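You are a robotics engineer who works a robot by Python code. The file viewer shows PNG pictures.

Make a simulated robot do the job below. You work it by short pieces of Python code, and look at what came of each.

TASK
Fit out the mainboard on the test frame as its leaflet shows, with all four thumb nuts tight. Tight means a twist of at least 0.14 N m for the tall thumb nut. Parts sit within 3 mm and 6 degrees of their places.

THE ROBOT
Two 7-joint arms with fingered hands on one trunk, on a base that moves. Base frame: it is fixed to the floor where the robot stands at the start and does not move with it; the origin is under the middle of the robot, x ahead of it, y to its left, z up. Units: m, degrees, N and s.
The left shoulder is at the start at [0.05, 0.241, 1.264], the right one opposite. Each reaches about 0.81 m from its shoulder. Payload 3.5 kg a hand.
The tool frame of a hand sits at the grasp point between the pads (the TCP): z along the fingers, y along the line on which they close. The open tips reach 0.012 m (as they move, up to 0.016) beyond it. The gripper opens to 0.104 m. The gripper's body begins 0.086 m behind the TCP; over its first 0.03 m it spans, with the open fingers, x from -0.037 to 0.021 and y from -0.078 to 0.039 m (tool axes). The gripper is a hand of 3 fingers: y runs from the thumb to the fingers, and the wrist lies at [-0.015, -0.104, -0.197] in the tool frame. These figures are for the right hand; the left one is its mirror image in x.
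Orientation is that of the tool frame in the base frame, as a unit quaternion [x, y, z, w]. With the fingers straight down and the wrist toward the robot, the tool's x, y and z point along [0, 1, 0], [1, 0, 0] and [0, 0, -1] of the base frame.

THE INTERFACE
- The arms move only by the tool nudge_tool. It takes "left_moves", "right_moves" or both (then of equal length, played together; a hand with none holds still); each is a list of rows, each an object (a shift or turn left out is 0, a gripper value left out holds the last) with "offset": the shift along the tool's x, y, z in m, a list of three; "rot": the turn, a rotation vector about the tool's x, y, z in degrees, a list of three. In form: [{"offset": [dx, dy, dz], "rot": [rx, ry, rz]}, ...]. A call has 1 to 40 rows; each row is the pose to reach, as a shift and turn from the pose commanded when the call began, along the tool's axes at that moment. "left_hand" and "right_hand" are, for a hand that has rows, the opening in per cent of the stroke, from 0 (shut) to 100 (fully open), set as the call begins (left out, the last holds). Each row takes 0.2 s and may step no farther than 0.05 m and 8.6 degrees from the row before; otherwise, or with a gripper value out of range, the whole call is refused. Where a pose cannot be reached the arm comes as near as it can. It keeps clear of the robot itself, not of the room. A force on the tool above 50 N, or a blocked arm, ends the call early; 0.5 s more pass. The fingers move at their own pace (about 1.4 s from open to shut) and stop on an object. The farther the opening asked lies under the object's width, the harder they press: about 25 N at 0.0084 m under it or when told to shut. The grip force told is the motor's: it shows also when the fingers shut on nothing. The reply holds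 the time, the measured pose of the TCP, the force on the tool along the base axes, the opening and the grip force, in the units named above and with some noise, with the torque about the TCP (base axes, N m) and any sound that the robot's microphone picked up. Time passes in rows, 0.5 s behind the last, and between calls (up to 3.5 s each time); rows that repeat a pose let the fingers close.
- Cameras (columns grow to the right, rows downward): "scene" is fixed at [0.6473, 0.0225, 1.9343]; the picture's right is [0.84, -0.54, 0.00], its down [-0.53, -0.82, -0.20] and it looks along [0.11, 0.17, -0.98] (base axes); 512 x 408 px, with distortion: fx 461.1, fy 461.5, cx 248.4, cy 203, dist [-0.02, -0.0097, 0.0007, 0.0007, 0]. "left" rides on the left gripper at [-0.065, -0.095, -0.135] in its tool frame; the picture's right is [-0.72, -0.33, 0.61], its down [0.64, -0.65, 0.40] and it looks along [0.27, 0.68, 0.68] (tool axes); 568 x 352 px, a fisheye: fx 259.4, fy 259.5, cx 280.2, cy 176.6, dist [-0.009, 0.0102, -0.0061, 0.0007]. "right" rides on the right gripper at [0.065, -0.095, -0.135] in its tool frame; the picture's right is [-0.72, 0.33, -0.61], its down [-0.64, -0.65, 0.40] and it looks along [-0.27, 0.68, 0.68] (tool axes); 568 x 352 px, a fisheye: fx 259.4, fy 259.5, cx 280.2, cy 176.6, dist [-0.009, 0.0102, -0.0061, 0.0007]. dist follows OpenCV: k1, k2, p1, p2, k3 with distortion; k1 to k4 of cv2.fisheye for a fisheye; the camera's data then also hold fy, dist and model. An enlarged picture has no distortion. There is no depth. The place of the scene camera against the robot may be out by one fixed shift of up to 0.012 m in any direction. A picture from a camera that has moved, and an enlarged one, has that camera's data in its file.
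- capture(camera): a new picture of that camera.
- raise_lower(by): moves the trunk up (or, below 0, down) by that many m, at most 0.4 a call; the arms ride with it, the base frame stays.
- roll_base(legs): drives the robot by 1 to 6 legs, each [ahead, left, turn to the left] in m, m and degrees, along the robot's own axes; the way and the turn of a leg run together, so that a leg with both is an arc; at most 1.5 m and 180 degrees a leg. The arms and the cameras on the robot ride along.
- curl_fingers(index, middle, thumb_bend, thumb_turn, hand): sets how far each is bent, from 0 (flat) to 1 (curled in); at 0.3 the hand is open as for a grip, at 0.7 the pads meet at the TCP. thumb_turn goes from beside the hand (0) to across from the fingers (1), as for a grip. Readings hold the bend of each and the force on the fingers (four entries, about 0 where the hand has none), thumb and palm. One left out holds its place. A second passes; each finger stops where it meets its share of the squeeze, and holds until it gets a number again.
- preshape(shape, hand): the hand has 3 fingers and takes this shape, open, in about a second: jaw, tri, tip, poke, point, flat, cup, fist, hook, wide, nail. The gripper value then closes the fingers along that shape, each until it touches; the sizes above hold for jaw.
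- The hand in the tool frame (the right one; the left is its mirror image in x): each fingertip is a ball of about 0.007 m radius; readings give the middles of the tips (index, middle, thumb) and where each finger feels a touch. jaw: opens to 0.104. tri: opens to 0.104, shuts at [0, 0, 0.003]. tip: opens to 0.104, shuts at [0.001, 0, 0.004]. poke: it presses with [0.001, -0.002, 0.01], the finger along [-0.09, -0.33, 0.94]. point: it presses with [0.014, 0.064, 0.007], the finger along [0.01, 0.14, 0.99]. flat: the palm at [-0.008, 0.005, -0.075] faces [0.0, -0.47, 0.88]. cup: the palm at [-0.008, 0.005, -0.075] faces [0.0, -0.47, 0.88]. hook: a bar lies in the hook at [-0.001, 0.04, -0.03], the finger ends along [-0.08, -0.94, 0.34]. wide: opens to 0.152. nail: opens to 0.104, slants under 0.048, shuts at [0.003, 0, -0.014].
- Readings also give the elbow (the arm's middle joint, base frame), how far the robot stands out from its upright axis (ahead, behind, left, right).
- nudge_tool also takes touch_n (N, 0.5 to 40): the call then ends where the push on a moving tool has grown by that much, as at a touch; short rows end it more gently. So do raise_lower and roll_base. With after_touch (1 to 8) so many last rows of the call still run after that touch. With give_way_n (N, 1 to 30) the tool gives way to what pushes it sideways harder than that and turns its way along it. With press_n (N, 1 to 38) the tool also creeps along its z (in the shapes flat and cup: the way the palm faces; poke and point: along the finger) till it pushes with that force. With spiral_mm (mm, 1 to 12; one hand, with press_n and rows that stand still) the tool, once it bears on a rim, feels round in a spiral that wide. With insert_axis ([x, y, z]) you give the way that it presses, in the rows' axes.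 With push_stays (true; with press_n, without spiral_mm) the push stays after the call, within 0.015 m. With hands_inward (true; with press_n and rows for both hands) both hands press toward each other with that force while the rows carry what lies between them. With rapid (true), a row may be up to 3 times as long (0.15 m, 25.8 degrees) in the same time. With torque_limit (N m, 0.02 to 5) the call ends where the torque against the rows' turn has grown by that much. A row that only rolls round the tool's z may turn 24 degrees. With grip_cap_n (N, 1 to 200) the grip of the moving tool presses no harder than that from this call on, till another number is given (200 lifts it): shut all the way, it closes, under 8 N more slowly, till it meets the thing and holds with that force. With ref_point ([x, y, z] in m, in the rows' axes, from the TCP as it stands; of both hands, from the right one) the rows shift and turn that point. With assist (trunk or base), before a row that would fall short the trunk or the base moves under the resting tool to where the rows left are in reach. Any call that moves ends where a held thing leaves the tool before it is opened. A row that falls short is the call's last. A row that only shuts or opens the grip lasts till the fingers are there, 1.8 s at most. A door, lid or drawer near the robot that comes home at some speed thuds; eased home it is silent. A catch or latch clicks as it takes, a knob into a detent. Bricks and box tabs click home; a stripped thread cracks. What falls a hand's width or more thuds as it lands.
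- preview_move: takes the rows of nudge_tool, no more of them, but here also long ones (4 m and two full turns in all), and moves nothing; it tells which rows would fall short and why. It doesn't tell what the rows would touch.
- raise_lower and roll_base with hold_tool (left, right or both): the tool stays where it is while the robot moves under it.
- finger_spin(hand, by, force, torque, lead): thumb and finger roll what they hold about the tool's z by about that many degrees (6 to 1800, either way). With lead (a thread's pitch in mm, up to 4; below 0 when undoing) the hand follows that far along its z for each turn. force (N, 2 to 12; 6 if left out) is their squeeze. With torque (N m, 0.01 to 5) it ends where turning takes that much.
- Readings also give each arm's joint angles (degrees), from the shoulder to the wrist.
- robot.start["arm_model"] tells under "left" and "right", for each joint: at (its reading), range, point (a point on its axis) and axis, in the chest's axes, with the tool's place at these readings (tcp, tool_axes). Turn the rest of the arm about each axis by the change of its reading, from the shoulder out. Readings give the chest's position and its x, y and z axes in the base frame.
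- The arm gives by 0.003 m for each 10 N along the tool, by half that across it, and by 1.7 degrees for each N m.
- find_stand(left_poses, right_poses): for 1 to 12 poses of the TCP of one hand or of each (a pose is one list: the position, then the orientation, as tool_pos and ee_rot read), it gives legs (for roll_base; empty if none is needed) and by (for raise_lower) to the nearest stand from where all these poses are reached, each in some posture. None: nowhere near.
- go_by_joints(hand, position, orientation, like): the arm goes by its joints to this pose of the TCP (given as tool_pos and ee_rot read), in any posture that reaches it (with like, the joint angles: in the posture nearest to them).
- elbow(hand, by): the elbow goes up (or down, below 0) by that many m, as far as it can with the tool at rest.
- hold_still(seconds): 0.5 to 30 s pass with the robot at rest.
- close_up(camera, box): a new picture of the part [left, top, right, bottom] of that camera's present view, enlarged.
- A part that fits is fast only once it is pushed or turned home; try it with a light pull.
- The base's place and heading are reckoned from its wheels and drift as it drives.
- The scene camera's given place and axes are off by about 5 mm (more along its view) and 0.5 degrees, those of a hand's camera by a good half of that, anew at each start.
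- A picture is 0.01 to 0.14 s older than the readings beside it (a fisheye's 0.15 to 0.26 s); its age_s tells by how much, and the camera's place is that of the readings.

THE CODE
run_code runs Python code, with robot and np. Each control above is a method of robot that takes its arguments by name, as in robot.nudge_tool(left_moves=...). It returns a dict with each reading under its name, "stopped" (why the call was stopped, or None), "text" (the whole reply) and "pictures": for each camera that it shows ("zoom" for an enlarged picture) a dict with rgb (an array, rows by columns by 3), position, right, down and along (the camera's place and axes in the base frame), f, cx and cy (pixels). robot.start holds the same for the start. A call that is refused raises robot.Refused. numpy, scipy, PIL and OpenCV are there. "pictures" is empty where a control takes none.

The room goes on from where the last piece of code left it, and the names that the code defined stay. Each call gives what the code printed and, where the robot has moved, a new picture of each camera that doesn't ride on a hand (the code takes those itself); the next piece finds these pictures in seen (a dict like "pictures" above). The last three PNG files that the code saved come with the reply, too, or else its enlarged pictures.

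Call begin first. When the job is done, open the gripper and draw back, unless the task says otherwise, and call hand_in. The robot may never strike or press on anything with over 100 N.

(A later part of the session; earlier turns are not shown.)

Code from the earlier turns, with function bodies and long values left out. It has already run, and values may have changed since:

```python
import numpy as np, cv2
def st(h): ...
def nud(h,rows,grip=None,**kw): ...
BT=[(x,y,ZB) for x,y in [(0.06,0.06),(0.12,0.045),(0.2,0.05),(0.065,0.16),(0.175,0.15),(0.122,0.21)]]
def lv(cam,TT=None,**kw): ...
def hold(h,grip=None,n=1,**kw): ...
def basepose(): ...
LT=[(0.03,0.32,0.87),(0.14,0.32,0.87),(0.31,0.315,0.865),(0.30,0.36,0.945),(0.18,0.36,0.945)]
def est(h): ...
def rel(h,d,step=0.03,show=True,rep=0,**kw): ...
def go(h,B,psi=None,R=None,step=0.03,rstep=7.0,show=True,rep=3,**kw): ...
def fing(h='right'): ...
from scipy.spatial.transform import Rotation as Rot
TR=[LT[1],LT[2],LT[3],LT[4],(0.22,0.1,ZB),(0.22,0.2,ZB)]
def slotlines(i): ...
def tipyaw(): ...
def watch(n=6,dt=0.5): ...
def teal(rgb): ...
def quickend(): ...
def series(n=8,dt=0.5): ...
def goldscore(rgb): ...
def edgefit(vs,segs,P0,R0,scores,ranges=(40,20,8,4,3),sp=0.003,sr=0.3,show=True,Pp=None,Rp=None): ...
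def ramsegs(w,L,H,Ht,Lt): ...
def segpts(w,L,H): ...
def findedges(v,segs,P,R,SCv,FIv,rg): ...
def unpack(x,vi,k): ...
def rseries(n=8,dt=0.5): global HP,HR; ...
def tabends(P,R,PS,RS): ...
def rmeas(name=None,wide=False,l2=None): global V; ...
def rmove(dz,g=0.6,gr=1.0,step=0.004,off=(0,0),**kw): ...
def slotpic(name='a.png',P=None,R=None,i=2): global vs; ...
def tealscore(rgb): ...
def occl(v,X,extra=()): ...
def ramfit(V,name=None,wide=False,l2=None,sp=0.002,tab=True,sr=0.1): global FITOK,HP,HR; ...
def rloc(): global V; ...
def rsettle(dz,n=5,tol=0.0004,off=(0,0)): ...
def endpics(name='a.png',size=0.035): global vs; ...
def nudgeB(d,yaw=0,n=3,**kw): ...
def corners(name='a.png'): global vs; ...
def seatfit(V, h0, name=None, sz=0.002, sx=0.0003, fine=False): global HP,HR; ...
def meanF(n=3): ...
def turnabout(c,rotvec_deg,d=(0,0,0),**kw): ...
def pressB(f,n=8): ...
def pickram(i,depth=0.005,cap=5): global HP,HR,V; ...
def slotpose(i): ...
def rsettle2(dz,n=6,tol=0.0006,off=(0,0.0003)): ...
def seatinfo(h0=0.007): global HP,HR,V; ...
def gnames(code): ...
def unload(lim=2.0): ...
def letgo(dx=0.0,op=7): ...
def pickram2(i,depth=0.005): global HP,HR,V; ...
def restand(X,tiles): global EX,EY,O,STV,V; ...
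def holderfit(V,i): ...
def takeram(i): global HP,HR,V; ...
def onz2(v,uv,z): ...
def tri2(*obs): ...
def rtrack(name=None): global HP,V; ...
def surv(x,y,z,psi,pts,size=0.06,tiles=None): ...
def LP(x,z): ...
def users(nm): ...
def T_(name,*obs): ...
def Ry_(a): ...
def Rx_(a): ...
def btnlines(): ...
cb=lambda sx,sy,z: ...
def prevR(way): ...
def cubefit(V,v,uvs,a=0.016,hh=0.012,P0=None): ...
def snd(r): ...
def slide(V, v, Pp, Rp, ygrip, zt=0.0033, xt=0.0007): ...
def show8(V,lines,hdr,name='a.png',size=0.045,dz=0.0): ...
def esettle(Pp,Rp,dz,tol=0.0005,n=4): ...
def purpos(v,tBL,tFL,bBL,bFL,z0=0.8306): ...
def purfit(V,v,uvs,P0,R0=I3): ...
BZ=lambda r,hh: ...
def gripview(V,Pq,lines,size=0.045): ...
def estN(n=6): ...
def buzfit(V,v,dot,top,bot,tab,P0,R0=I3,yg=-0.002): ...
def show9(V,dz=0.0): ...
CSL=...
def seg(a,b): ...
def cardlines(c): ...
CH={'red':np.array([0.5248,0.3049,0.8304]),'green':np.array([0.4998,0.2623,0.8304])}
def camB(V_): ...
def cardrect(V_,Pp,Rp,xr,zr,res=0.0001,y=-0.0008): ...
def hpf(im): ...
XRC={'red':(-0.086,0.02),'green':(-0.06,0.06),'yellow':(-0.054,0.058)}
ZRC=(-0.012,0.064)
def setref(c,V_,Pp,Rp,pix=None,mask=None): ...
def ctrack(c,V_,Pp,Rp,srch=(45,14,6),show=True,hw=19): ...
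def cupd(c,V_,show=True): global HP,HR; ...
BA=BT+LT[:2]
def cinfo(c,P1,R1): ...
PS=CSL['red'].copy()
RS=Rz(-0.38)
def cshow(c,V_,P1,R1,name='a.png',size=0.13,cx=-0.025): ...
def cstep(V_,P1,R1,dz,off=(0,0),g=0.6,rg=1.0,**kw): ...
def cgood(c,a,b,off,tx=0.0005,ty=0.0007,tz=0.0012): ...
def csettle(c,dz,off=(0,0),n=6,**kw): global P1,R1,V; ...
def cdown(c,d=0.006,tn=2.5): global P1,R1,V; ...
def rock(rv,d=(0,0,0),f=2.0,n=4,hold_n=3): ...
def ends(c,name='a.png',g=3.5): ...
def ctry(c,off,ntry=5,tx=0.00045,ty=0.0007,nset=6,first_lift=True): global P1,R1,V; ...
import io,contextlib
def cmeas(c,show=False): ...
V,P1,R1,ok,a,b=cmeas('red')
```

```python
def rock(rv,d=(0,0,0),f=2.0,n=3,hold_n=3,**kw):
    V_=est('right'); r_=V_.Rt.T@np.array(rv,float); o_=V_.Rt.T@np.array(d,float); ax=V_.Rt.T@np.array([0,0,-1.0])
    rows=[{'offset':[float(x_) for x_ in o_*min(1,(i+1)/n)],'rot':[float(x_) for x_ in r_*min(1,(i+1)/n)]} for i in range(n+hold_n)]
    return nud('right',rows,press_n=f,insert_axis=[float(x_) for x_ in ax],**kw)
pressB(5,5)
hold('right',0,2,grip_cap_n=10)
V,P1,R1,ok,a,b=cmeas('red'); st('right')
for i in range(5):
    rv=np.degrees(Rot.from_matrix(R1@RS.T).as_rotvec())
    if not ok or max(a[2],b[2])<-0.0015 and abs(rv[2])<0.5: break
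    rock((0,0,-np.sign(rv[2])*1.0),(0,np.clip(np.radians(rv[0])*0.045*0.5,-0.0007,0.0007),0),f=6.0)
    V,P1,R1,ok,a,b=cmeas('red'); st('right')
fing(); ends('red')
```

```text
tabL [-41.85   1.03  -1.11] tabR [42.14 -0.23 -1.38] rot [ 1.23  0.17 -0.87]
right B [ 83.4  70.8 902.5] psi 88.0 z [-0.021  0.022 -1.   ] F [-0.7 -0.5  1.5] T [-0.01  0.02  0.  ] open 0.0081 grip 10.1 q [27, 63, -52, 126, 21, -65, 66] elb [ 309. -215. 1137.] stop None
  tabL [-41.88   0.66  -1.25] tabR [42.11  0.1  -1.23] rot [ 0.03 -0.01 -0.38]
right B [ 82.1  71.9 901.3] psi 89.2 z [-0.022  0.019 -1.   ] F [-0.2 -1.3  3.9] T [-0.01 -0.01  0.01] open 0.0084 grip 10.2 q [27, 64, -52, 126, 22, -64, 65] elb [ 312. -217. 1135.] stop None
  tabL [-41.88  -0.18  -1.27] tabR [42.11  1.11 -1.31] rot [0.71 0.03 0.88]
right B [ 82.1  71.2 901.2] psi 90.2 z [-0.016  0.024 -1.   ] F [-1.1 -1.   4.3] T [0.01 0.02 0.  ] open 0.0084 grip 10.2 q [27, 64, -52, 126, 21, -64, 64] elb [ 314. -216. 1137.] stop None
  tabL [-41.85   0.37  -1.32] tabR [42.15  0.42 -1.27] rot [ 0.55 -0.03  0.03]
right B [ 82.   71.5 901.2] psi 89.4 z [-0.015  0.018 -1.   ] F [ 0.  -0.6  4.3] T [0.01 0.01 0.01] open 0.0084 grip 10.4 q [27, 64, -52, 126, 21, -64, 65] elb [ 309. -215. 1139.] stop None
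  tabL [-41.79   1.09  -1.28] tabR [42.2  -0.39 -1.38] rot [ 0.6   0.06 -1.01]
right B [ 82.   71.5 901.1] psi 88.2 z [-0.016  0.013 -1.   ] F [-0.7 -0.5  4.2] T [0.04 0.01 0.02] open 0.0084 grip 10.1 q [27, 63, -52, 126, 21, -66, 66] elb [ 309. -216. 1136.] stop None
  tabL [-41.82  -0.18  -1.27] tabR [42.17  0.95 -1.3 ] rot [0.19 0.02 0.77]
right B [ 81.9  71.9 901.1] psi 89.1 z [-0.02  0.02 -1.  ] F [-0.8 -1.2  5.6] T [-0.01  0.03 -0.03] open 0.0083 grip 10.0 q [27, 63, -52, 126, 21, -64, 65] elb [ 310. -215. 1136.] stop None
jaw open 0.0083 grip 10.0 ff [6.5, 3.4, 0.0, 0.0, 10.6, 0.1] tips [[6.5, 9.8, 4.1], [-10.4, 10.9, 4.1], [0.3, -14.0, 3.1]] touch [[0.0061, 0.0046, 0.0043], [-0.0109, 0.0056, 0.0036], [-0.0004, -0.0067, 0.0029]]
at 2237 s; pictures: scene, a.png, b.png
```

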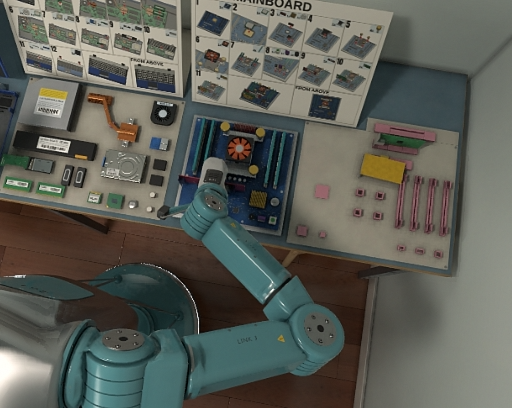

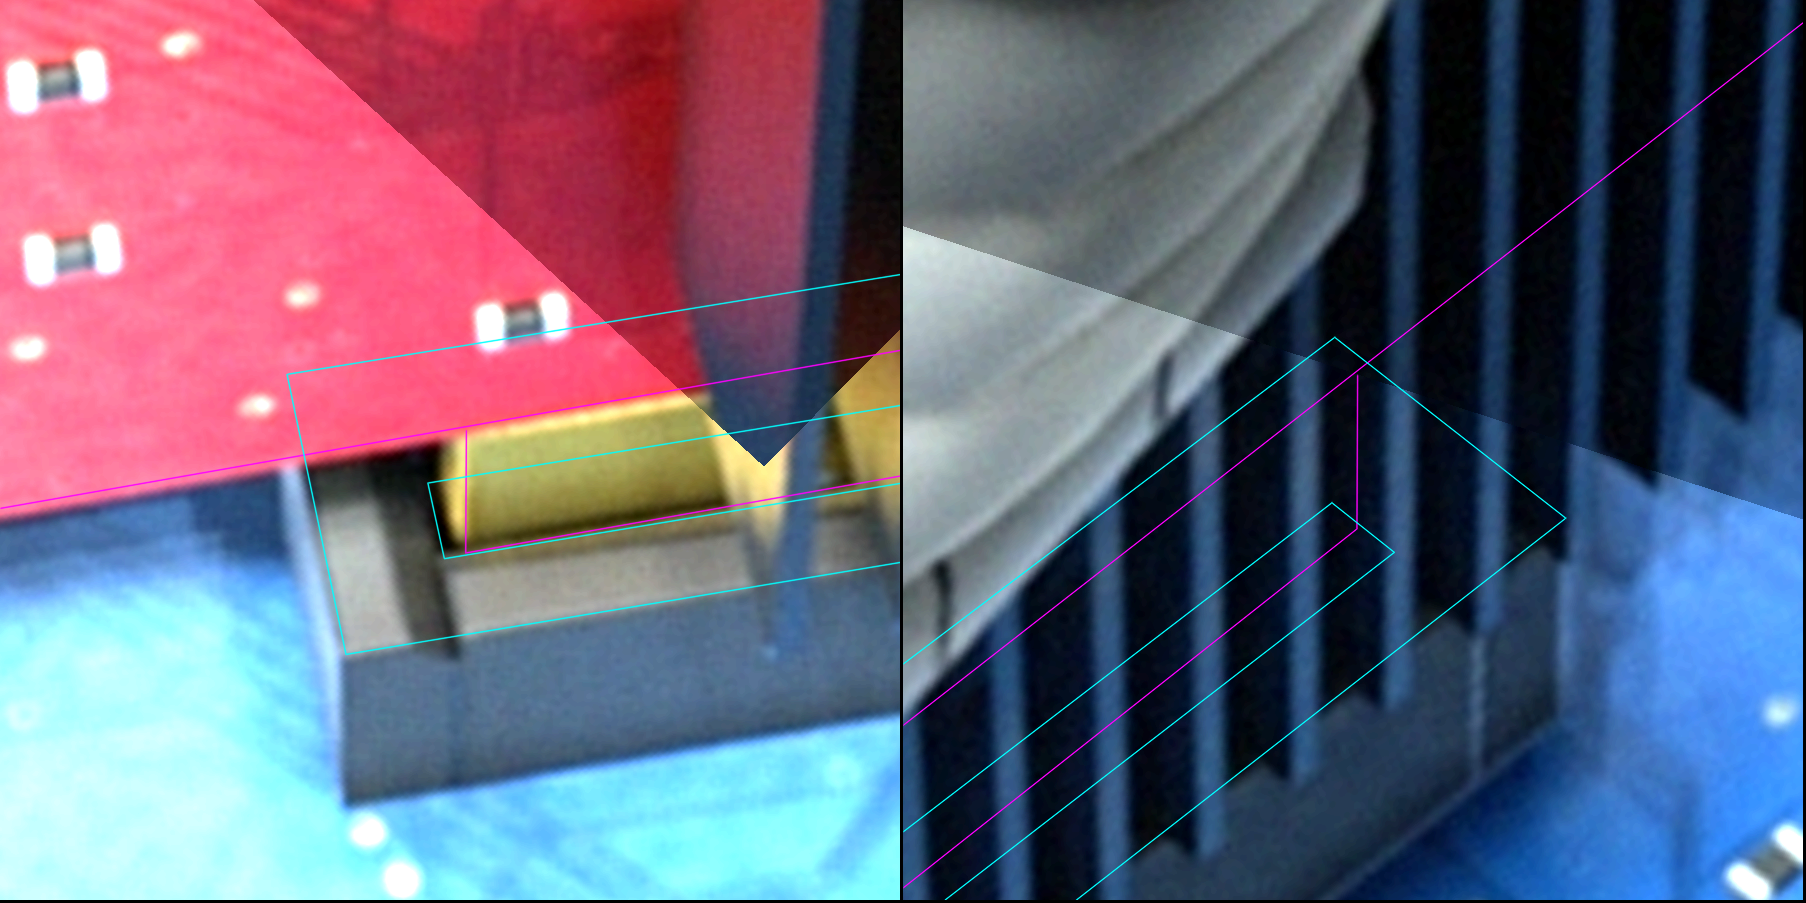

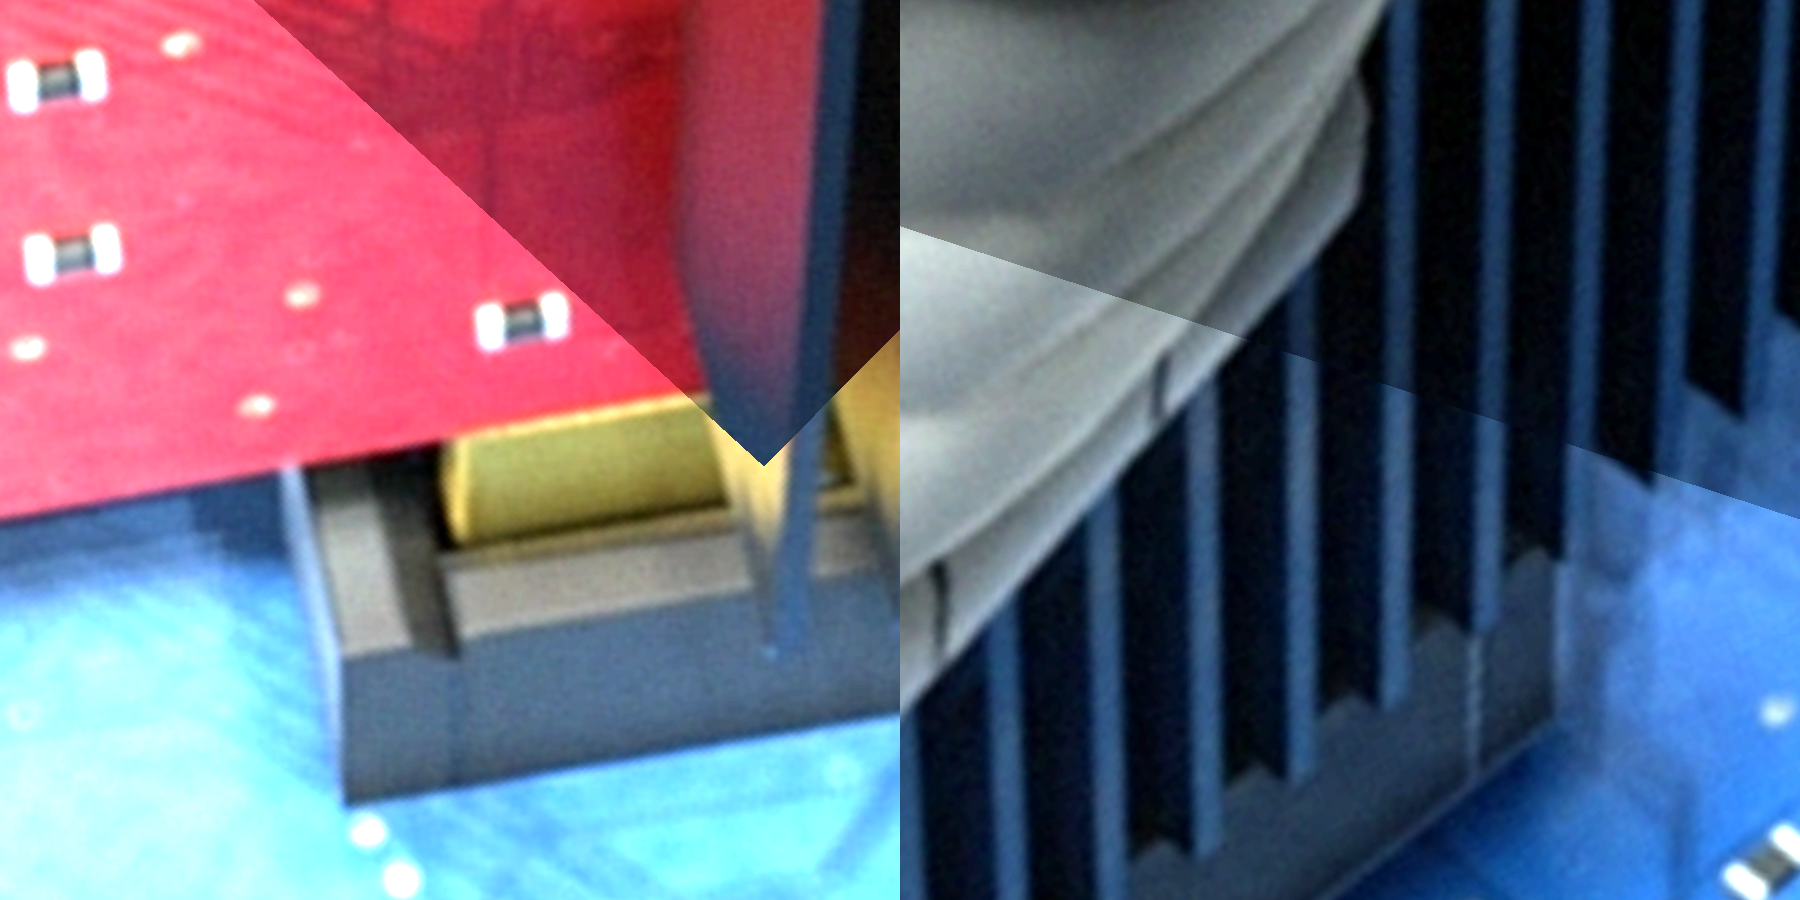

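```python
hold('right',0,2,grip_cap_n=16)
rock((0,0,-0.6),(0,0,0),f=12.0,hold_n=5)
V,P1,R1,ok,a,b=cmeas('red'); st('right'); fing()
```

```text
tabL [-41.72   0.32  -2.99] tabR [42.28  0.71 -2.71] rot [-0.26 -0.19  0.26]
right B [ 82.4  72.1 899.8] psi 88.7 z [-0.021  0.016 -1.   ] F [-0.1 -1.3 10. ] T [-0.03  0.06  0.02] open 0.0085 grip 16.2 q [27, 63, -52, 126, 21, -65, 65] elb [ 310. -215. 1138.] stop None
jaw open 0.0085 grip 16.2 ff [9.9, 4.6, 0.1, 0.0, 16.3, 0.1] tips [[6.5, 9.8, 4.1], [-9.5, 10.9, 3.1], [0.2, -12.2, 3.1]] touch [[0.0065, 0.0054, 0.0035], [-0.0093, 0.0058, 0.0027], [-0.0004, -0.0073, 0.0031]]
at 2239 s; pictures: scene, 6796_zoom.png, 6797_zoom.png, 6798_zoom.png
```

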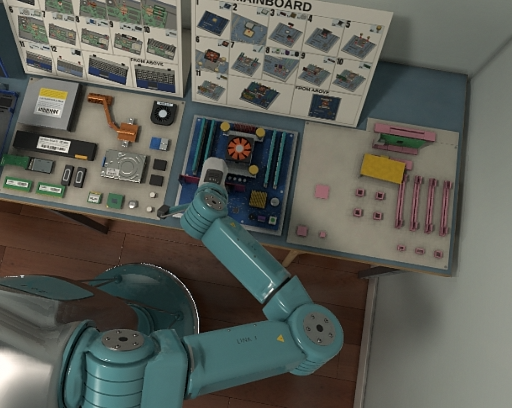

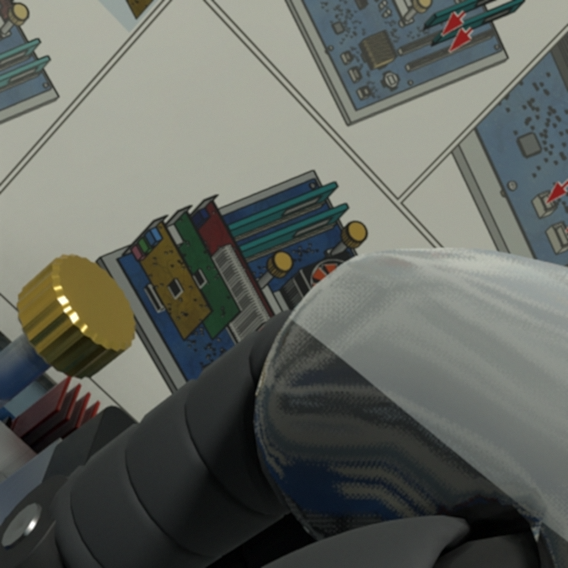

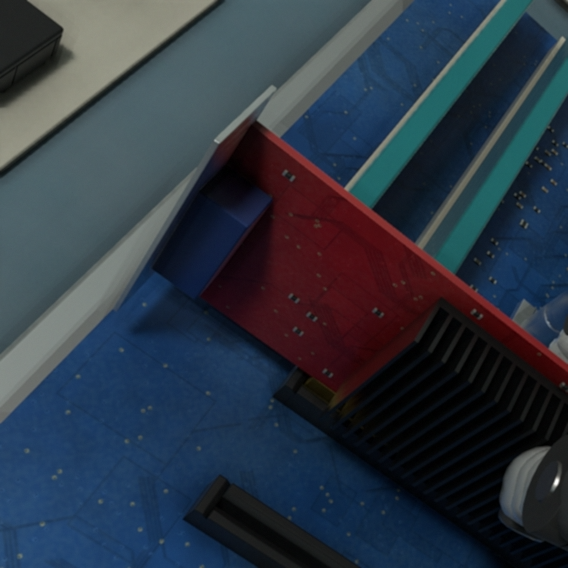

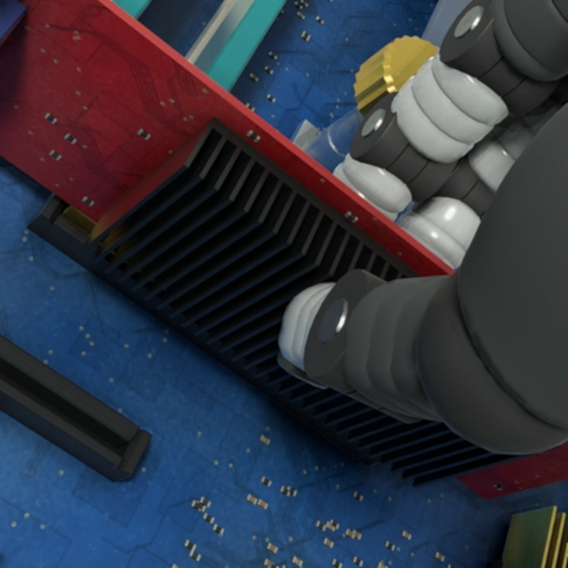

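```python
hold('right',0,2,grip_cap_n=25)
rock((0,0,0),(0,0,0),f=20.0,hold_n=6)
V,P1,R1,ok,a,b=cmeas('red'); st('right'); fing()
cshow('red',V,P1,R1,size=0.11,cx=-0.025);
```

```text
>> heard: snap
  tabL [-41.67   0.71  -6.57] tabR [42.33  0.25 -6.64] rot [-1.09  0.05 -0.31]
right B [ 80.6  71.9 894.3] psi 88.6 z [-0.02  0.02 -1.  ] F [ 0.2 -4.7 18.5] T [-0.03  0.05  0.02] open 0.0079 grip 25.3 q [27, 62, -52, 125, 20, -64, 65] elb [ 307. -213. 1130.] stop None
jaw open 0.0079 grip 25.3 ff [16.4, 7.0, 0.1, 0.0, 27.6, 0.0] tips [[2.8, 8.9, 2.7], [-11.3, 10.6, 2.4], [-1.3, -12.8, 3.1]] touch [[0.003, 0.0059, 0.0031], [-0.011, 0.0059, 0.0028], [0.0, -0.0067, 0.0031]]
at 2242 s; pictures: scene, a.png
```

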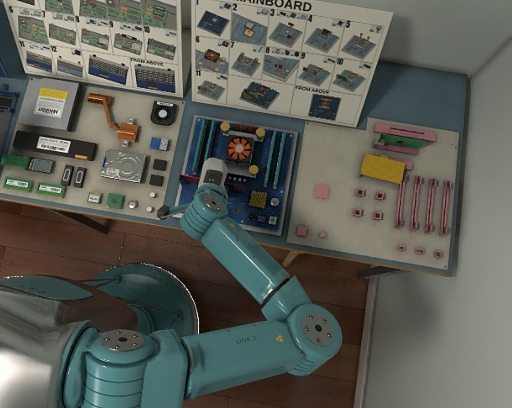

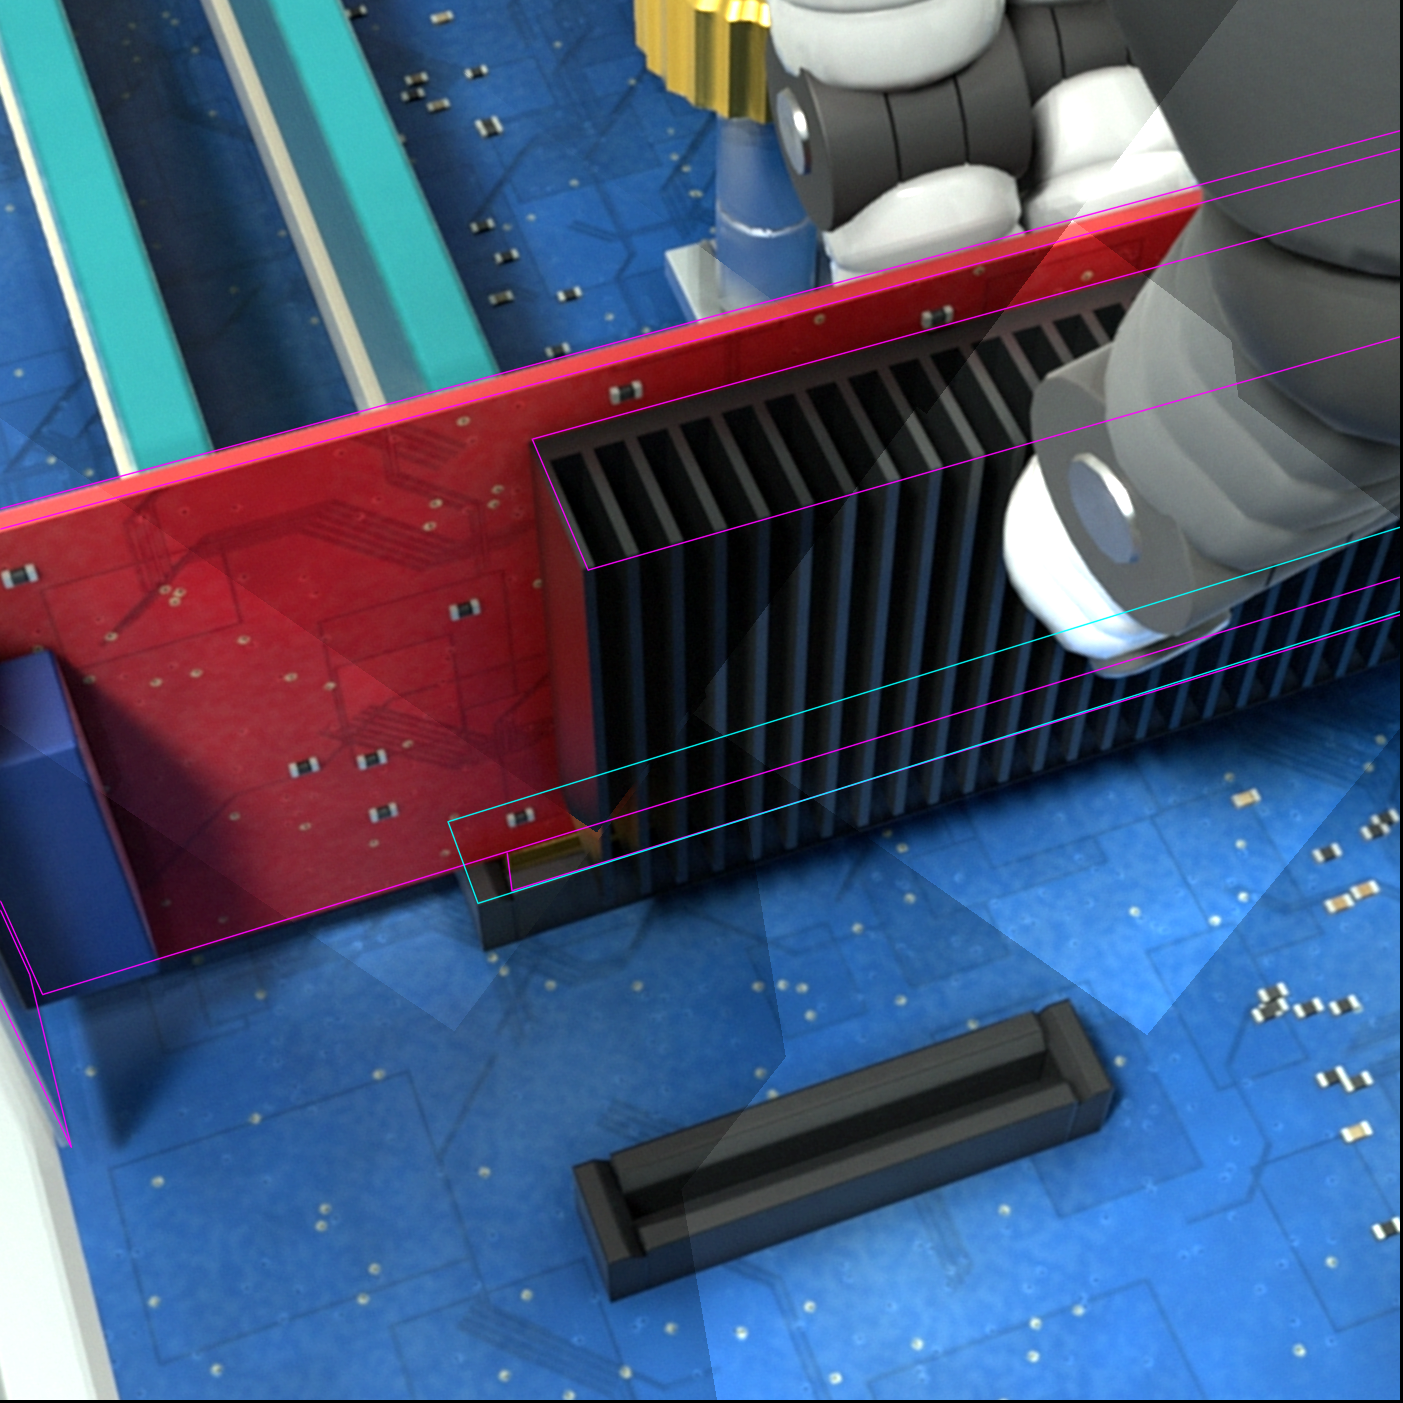

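```python
unload(); hold('right',0,3,grip_cap_n=3); nudgeB([0,-0.001,0.001]); hold('right',16,3); fing(); st('right')
V=lv('right',BA); Pq,Rq=PS+[0,0.0004,-0.0006],RS
for xx in (-0.055,-0.005): V.look(Pq+[xx,0,0.028],0.07,None,n=700)
P1,R1,ok=ctrack('red',V,Pq,Rq); cinfo('red',P1,R1)
rel('right',(0,0,0.04),step=0.005,rep=1,touch_n=4)
V=lv('right',BA)
v=cshow('red',V,P1,R1,size=0.17,cx=-0.01)
REDSEAT=(P1.copy(),R1.copy())
```

```text
F [ 0.7 -3.7 18.9]
F [ 1.1 -1.8 10.7]
F [-0.7 -0.9  5. ]
F [-1.1 -1.2  3.5]
jaw open 0.0167 grip 0.1 ff [0.0, 0.0, 0.0, 0.1, 0.0, 0.0] tips [[6.0, 14.6, 4.4], [-10.6, 16.3, 4.4], [0.0, -16.4, 2.6]] touch None
right B [ 82.   72.9 896.1] psi 88.6 z [-0.018  0.013 -1.   ] F [ 0.4 -0.3 -0.1] T [-0.03  0.   -0.01] open 0.0167 grip 0.1 q [27, 63, -52, 125, 21, -65, 65] elb [ 308. -217. 1134.] stop None
loc right [130, 127] rms 0.30 sd [0.09 0.04 0.11] tcp [ 82.82  71.19 896.22] vs read [ 0.5 -1.3 -0.2] rot [ 0.04 -0.06 -0.04]
track n 22 med 0.021 max 0.06 shift [ 0.35 -0.01  0.18] rot [ 0.37  0.01 -0.09] True
  tabL [-41.66   0.5   -6.41] tabR [42.34  0.37 -6.43] rot [ 0.37  0.01 -0.09]
right B [ 81.6  73.4 936. ] psi 88.6 z [-0.018  0.013 -1.   ] F [ 0.2 -0.4  0.4] T [-0.02  0.01 -0.02] open 0.0167 grip 0.0 q [30, 65, -49, 130, 27, -69, 64] elb [ 314. -211. 1148.] stop None
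loc right [141, 126] rms 0.27 sd [0.12 0.06 0.12] tcp [ 83.09  70.52 932.92] vs read [ 1.2 -2.  -2.9] rot [ 0.02  0.07 -0.11]
at 2254 s; pictures: scene, a.png
```

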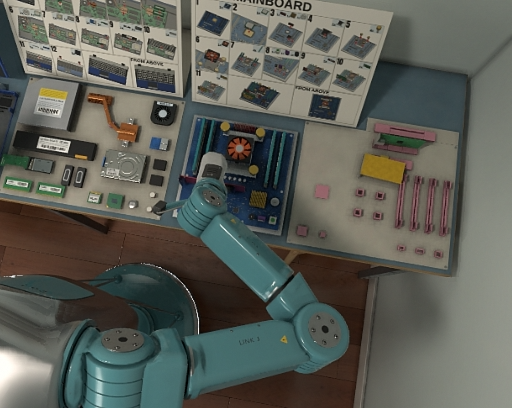

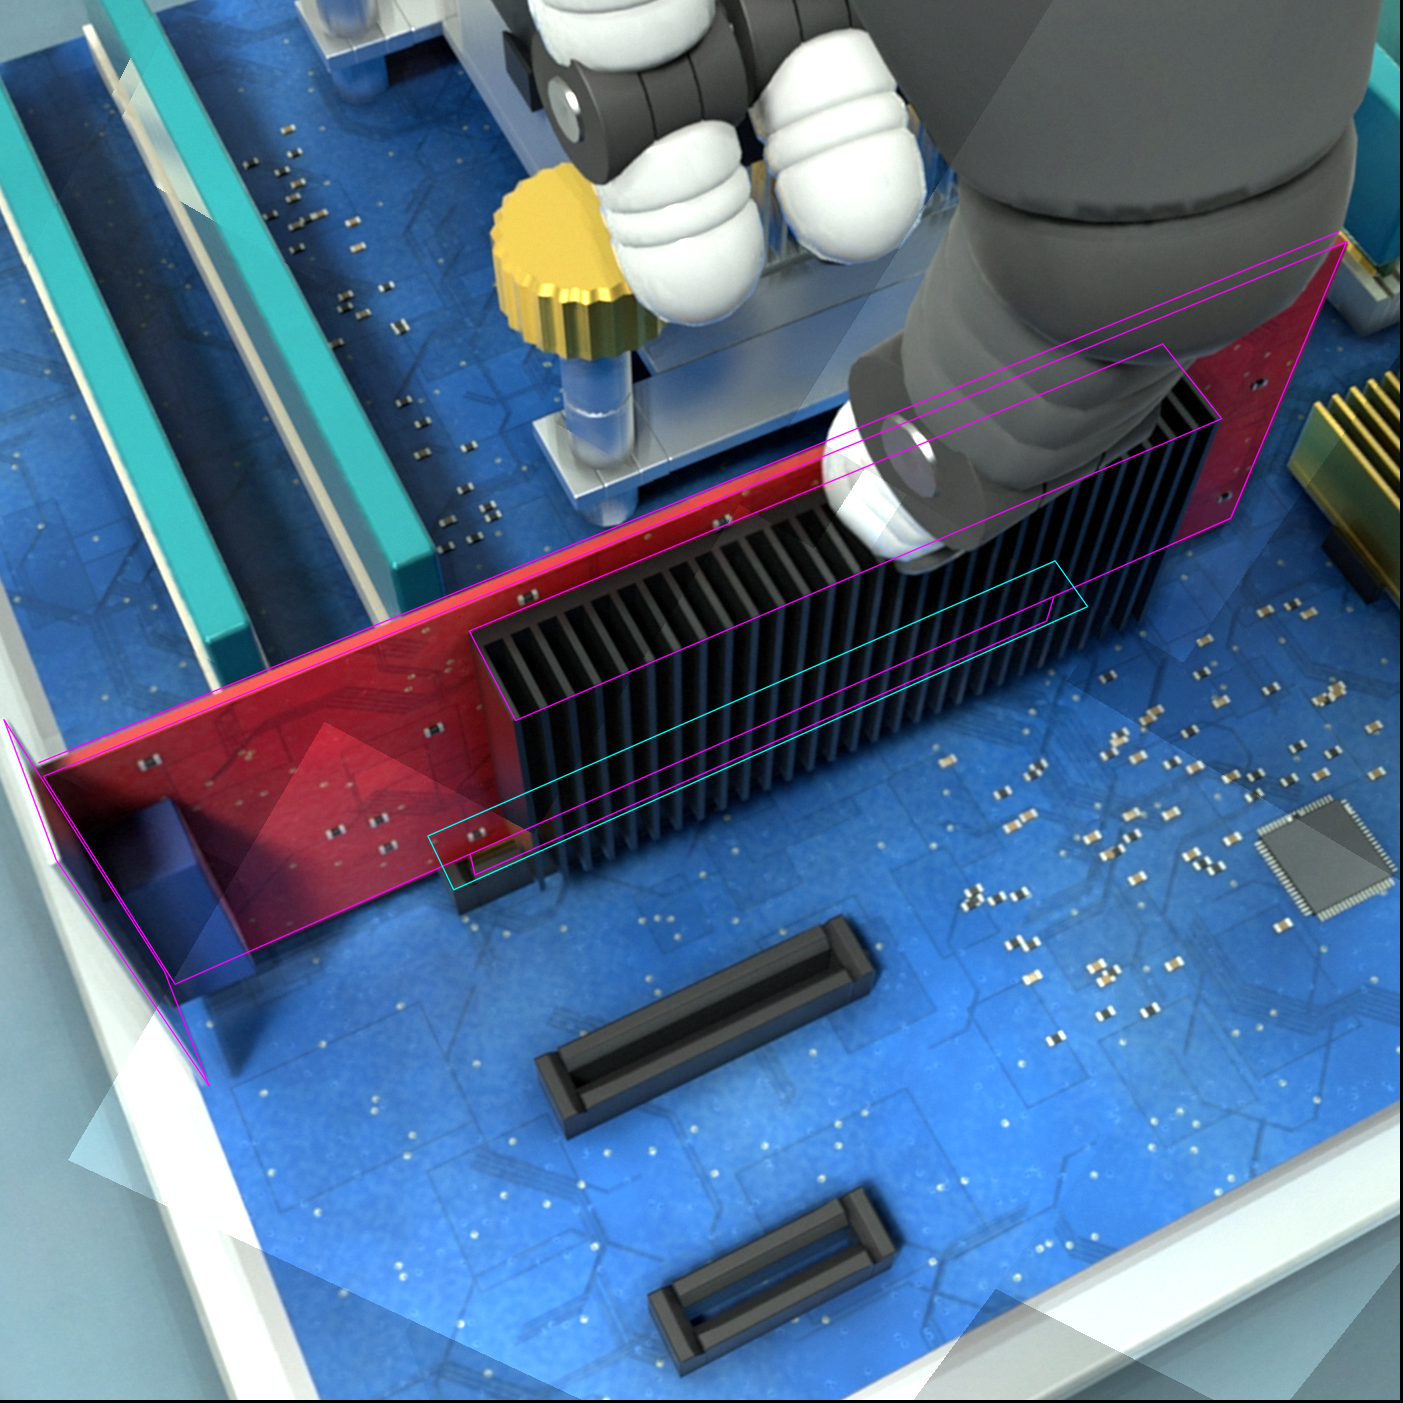

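```python
import inspect
print(st('right'))
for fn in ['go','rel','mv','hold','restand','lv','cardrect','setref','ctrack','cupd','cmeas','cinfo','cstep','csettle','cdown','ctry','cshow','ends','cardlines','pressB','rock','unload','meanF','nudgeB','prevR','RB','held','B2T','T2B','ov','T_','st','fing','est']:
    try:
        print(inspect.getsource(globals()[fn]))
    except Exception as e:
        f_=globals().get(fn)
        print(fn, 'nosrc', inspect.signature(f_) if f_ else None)
```

```text
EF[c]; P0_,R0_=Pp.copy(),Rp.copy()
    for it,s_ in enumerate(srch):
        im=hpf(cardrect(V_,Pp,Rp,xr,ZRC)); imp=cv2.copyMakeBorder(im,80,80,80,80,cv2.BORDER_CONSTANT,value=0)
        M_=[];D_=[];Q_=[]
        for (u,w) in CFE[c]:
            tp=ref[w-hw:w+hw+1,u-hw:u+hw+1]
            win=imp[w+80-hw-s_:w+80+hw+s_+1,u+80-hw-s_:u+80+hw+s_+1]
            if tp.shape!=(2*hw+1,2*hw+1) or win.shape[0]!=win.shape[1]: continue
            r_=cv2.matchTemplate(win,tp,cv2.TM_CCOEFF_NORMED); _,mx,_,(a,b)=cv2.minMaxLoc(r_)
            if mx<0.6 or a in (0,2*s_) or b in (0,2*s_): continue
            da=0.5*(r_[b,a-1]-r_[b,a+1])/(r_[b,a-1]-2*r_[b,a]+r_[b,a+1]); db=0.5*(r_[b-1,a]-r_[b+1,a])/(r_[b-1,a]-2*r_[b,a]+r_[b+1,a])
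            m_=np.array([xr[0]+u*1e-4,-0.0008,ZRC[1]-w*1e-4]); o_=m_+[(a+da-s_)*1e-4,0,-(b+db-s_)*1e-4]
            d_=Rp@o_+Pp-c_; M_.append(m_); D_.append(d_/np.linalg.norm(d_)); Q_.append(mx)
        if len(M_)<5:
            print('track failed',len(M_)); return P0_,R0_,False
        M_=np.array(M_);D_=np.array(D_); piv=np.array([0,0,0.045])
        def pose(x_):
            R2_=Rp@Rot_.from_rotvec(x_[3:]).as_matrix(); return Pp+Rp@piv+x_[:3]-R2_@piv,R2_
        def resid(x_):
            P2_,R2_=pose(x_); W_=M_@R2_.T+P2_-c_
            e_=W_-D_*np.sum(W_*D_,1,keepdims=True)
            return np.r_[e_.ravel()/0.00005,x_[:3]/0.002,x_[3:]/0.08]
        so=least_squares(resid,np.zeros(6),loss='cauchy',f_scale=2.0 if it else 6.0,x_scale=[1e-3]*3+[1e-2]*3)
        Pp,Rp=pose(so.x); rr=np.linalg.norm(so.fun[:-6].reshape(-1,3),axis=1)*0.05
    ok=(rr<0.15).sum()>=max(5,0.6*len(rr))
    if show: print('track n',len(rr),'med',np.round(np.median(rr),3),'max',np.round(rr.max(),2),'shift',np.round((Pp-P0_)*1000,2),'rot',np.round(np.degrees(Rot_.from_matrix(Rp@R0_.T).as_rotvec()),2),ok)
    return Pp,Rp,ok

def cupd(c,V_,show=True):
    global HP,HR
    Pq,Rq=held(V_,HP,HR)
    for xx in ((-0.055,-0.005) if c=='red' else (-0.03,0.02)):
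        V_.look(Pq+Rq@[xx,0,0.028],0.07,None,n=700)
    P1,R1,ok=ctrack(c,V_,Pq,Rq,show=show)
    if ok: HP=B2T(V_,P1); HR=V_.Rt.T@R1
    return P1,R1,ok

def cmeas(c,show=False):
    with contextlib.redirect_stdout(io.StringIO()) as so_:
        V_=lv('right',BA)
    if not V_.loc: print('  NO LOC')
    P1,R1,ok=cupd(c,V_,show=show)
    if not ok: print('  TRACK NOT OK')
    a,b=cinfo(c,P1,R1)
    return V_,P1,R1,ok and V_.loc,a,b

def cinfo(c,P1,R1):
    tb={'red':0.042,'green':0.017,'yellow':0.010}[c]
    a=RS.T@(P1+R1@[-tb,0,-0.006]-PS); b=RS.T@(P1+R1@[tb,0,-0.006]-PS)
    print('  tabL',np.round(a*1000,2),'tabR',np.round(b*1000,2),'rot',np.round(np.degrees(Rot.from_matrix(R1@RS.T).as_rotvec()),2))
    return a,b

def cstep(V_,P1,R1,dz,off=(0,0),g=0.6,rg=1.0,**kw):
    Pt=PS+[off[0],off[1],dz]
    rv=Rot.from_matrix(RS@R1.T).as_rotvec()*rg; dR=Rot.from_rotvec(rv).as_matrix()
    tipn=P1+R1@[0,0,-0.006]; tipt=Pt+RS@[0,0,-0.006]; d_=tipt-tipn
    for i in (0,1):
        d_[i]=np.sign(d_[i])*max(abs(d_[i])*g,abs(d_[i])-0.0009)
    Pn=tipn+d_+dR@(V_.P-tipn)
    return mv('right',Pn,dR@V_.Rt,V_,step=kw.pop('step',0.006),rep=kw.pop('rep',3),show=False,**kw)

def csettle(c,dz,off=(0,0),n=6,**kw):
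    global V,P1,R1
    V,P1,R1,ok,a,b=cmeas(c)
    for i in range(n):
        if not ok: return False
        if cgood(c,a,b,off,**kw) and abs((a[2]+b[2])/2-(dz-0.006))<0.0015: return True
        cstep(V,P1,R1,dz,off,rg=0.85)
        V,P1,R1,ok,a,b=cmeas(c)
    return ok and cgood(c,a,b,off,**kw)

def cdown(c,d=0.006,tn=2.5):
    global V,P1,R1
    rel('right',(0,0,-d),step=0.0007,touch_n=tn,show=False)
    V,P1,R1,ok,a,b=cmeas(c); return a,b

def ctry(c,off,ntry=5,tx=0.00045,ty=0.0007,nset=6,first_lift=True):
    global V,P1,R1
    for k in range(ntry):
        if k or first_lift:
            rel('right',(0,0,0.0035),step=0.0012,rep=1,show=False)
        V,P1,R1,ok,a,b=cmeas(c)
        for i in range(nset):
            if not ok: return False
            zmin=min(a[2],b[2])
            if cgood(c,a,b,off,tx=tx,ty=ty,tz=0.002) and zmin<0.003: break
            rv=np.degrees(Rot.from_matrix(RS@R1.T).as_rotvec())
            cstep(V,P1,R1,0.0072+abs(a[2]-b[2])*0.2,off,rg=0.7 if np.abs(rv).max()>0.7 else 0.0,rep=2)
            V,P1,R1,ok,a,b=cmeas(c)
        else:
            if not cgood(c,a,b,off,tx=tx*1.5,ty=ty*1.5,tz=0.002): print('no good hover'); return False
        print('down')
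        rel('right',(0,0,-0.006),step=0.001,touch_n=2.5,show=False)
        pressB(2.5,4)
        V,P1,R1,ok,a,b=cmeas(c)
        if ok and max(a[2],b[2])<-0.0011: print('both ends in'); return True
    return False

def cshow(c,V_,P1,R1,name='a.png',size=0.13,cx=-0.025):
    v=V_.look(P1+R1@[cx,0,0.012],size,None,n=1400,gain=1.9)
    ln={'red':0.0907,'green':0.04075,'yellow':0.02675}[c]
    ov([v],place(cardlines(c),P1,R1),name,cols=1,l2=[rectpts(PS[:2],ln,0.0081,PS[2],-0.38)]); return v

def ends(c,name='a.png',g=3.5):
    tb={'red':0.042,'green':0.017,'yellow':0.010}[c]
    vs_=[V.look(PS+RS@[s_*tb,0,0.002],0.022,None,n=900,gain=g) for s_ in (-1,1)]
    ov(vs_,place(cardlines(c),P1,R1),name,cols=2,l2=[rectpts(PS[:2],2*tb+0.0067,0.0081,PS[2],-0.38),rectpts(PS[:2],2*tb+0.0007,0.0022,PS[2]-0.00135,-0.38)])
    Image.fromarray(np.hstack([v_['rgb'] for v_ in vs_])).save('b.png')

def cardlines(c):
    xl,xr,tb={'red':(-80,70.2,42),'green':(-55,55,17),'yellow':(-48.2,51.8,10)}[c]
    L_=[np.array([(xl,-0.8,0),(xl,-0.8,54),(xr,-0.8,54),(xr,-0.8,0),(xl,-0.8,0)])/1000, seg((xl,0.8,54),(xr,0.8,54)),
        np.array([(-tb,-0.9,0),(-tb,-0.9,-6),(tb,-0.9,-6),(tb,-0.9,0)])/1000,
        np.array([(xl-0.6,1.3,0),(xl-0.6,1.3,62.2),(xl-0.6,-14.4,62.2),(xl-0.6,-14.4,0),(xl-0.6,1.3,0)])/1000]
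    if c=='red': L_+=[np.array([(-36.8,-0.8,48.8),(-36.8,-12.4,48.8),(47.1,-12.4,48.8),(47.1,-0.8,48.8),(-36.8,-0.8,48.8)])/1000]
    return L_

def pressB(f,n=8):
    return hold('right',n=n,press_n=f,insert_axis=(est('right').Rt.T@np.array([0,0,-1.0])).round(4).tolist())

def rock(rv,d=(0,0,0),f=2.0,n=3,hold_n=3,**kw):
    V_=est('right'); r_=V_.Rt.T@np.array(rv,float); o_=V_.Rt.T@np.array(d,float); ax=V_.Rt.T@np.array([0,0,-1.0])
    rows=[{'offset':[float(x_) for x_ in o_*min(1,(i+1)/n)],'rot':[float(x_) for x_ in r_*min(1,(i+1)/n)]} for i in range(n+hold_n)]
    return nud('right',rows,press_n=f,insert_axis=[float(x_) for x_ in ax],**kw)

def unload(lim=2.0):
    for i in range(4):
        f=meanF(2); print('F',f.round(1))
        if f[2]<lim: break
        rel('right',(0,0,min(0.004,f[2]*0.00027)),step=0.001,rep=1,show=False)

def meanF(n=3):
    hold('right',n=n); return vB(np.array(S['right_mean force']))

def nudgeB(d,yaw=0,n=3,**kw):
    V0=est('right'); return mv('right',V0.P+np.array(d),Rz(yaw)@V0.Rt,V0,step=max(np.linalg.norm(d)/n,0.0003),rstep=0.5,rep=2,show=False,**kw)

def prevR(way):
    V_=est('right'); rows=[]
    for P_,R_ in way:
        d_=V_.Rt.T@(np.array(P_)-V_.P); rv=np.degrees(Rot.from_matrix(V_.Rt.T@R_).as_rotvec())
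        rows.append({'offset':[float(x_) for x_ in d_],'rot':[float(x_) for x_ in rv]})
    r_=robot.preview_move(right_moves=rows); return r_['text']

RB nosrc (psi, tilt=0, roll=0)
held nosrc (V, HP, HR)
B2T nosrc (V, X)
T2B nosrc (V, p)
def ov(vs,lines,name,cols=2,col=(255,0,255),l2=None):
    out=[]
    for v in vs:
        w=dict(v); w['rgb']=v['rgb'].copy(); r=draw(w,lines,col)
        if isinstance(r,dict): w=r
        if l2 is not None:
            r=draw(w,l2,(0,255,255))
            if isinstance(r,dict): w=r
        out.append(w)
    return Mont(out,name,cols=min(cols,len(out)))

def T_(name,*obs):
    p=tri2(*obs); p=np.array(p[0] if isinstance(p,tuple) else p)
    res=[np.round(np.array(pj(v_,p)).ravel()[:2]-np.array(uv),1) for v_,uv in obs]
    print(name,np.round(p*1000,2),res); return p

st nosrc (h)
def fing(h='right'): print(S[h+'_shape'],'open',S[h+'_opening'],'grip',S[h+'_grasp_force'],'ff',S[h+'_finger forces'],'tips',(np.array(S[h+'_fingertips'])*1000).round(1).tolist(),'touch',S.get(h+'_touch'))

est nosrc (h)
at 2254 s; pictures: none, as the robot has not moved
```

```python
print(st('right'))
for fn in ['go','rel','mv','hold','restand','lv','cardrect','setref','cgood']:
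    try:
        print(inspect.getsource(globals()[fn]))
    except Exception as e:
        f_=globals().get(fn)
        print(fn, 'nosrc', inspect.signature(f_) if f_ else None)
print(XRC,ZRC,CH,CSL)
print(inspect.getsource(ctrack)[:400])
```

```text
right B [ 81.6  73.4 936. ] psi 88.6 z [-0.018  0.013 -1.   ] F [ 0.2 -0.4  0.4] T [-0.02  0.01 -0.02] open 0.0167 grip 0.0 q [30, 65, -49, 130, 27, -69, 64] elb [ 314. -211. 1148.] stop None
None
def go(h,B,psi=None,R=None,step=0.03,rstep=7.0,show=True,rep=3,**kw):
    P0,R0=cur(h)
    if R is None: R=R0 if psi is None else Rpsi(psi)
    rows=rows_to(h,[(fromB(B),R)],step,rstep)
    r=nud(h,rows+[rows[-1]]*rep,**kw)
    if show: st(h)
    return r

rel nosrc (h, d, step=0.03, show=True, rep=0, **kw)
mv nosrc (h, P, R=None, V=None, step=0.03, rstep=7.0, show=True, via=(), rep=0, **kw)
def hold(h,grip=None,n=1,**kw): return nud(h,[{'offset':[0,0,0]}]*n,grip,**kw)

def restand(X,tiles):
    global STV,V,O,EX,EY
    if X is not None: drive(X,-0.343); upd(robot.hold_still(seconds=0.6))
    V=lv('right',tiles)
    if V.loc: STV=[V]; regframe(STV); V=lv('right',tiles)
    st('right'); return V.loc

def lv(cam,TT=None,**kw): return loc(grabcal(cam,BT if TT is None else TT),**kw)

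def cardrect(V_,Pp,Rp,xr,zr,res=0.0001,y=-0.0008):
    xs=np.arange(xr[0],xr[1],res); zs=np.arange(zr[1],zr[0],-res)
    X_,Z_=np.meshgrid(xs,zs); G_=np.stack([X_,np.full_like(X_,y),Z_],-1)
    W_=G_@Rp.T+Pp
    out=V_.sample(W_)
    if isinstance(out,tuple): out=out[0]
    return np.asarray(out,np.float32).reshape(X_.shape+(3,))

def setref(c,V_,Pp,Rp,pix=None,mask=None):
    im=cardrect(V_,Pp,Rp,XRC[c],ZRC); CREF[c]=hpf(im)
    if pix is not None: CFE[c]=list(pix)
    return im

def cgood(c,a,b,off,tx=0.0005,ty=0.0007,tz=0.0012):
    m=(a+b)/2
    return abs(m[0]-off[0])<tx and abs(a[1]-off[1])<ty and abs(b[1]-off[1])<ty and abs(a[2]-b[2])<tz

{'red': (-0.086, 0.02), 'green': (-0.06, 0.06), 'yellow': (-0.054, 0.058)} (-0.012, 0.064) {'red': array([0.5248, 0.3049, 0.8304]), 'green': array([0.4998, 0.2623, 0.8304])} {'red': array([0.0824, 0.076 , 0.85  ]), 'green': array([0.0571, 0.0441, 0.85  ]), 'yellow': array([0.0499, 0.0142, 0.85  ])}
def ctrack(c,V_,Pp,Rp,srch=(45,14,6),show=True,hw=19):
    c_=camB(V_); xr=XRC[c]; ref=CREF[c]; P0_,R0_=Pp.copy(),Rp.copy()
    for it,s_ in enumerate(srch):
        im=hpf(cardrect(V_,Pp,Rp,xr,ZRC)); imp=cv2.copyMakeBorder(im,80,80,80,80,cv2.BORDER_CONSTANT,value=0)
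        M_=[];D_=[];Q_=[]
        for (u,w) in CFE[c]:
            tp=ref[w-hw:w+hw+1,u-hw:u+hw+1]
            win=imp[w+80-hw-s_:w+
at 2254 s; pictures: none, as the robot has not moved
```

```python
rel('right',(0,0,0.06),step=0.015,rep=1)
go('right',(0.13,0.08,1.0),75)
print(restand(0.06,BT+LT[:5]))
print(basepose())
go('right',(0.36,0.08,1.0),85)
go('right',(0.49,0.12,0.99),90)
V=lv('right',TR); print(V.loc)
v1=V.look(np.array([0.5,0.24,0.85]),0.22,'a.png',n=1400,gain=1.5)
```

```text
right B [ 81.6  69.7 994.1] psi 88.6 z [-0.019  0.012 -1.   ] F [-0.8  0.4  0.9] T [-0.03  0.   -0.05] open 0.0168 grip 0.0 q [36, 68, -44, 136, 36, -76, 63] elb [ 322. -205. 1172.] stop None
right B [ 130.    83.  1001.1] psi 75.2 z [ 0.004  0.001 -1.   ] F [ 0.2 -0.1 -0.4] T [-0.03 -0.04 -0.01] open 0.0168 grip 0.0 q [36, 69, -42, 132, 37, -82, 69] elb [ 324. -208. 1178.] stop None
base (array([ 0.0577, -0.3397]), np.float64(90.52054365572117)) None
loc right [150, 383] rms 0.22 sd [0.1  0.14 0.15] tcp [ 377.12   84.76 1000.9 ] vs read [ 1.7  1.8 -1.7] rot [-0.05  0.11  0.29]
frame moved [-2.2  0.1] -0.29 resid [[0.0, -0.0, -1.7]]
loc right [145, 376] rms 0.22 sd [0.11 0.14 0.15] tcp [ 377.18   84.79 1000.9 ] vs read [ 0.1  0.  -1.7] rot [-0.06  0.12  0.  ]
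right B [ 376.8   84.9 1002.5] psi 75.7 z [ 0.005  0.003 -1.   ] F [-0.3 -0.4 -0.1] T [-0.01 -0.01 -0.03] open 0.0168 grip 0.1 q [36, 70, -42, 132, 37, -82, 69] elb [ 576. -204. 1181.] stop None
True
(array([ 0.062 , -0.3394]), np.float64(90.81245974058334))
right B [359.9  78.6 999.2] psi 85.1 z [-0.003  0.001 -1.   ] F [ 0.1  0.5 -0.2] T [ 0.02  0.01 -0.02] open 0.0168 grip 0.1 q [35, 71, -42, 133, 39, -76, 63] elb [ 578. -211. 1183.] stop None
right B [492.5 121.7 993.1] psi 89.6 z [-0.001 -0.003 -1.   ] F [ 1.3 -0.4  0.2] T [ 0.01 -0.    0.01] open 0.0168 grip 0.1 q [32, 83, -39, 110, 61, -49, 34] elb [ 597. -242. 1236.] stop None
loc right [38, 357] rms 0.12 sd [0.13 0.19 0.16] tcp [492.68 122.33 993.69] vs read [-0.   0.6  0.4] rot [-0.05  0.01  0.02]
True
at 2261 s; pictures: scene, a.png
```

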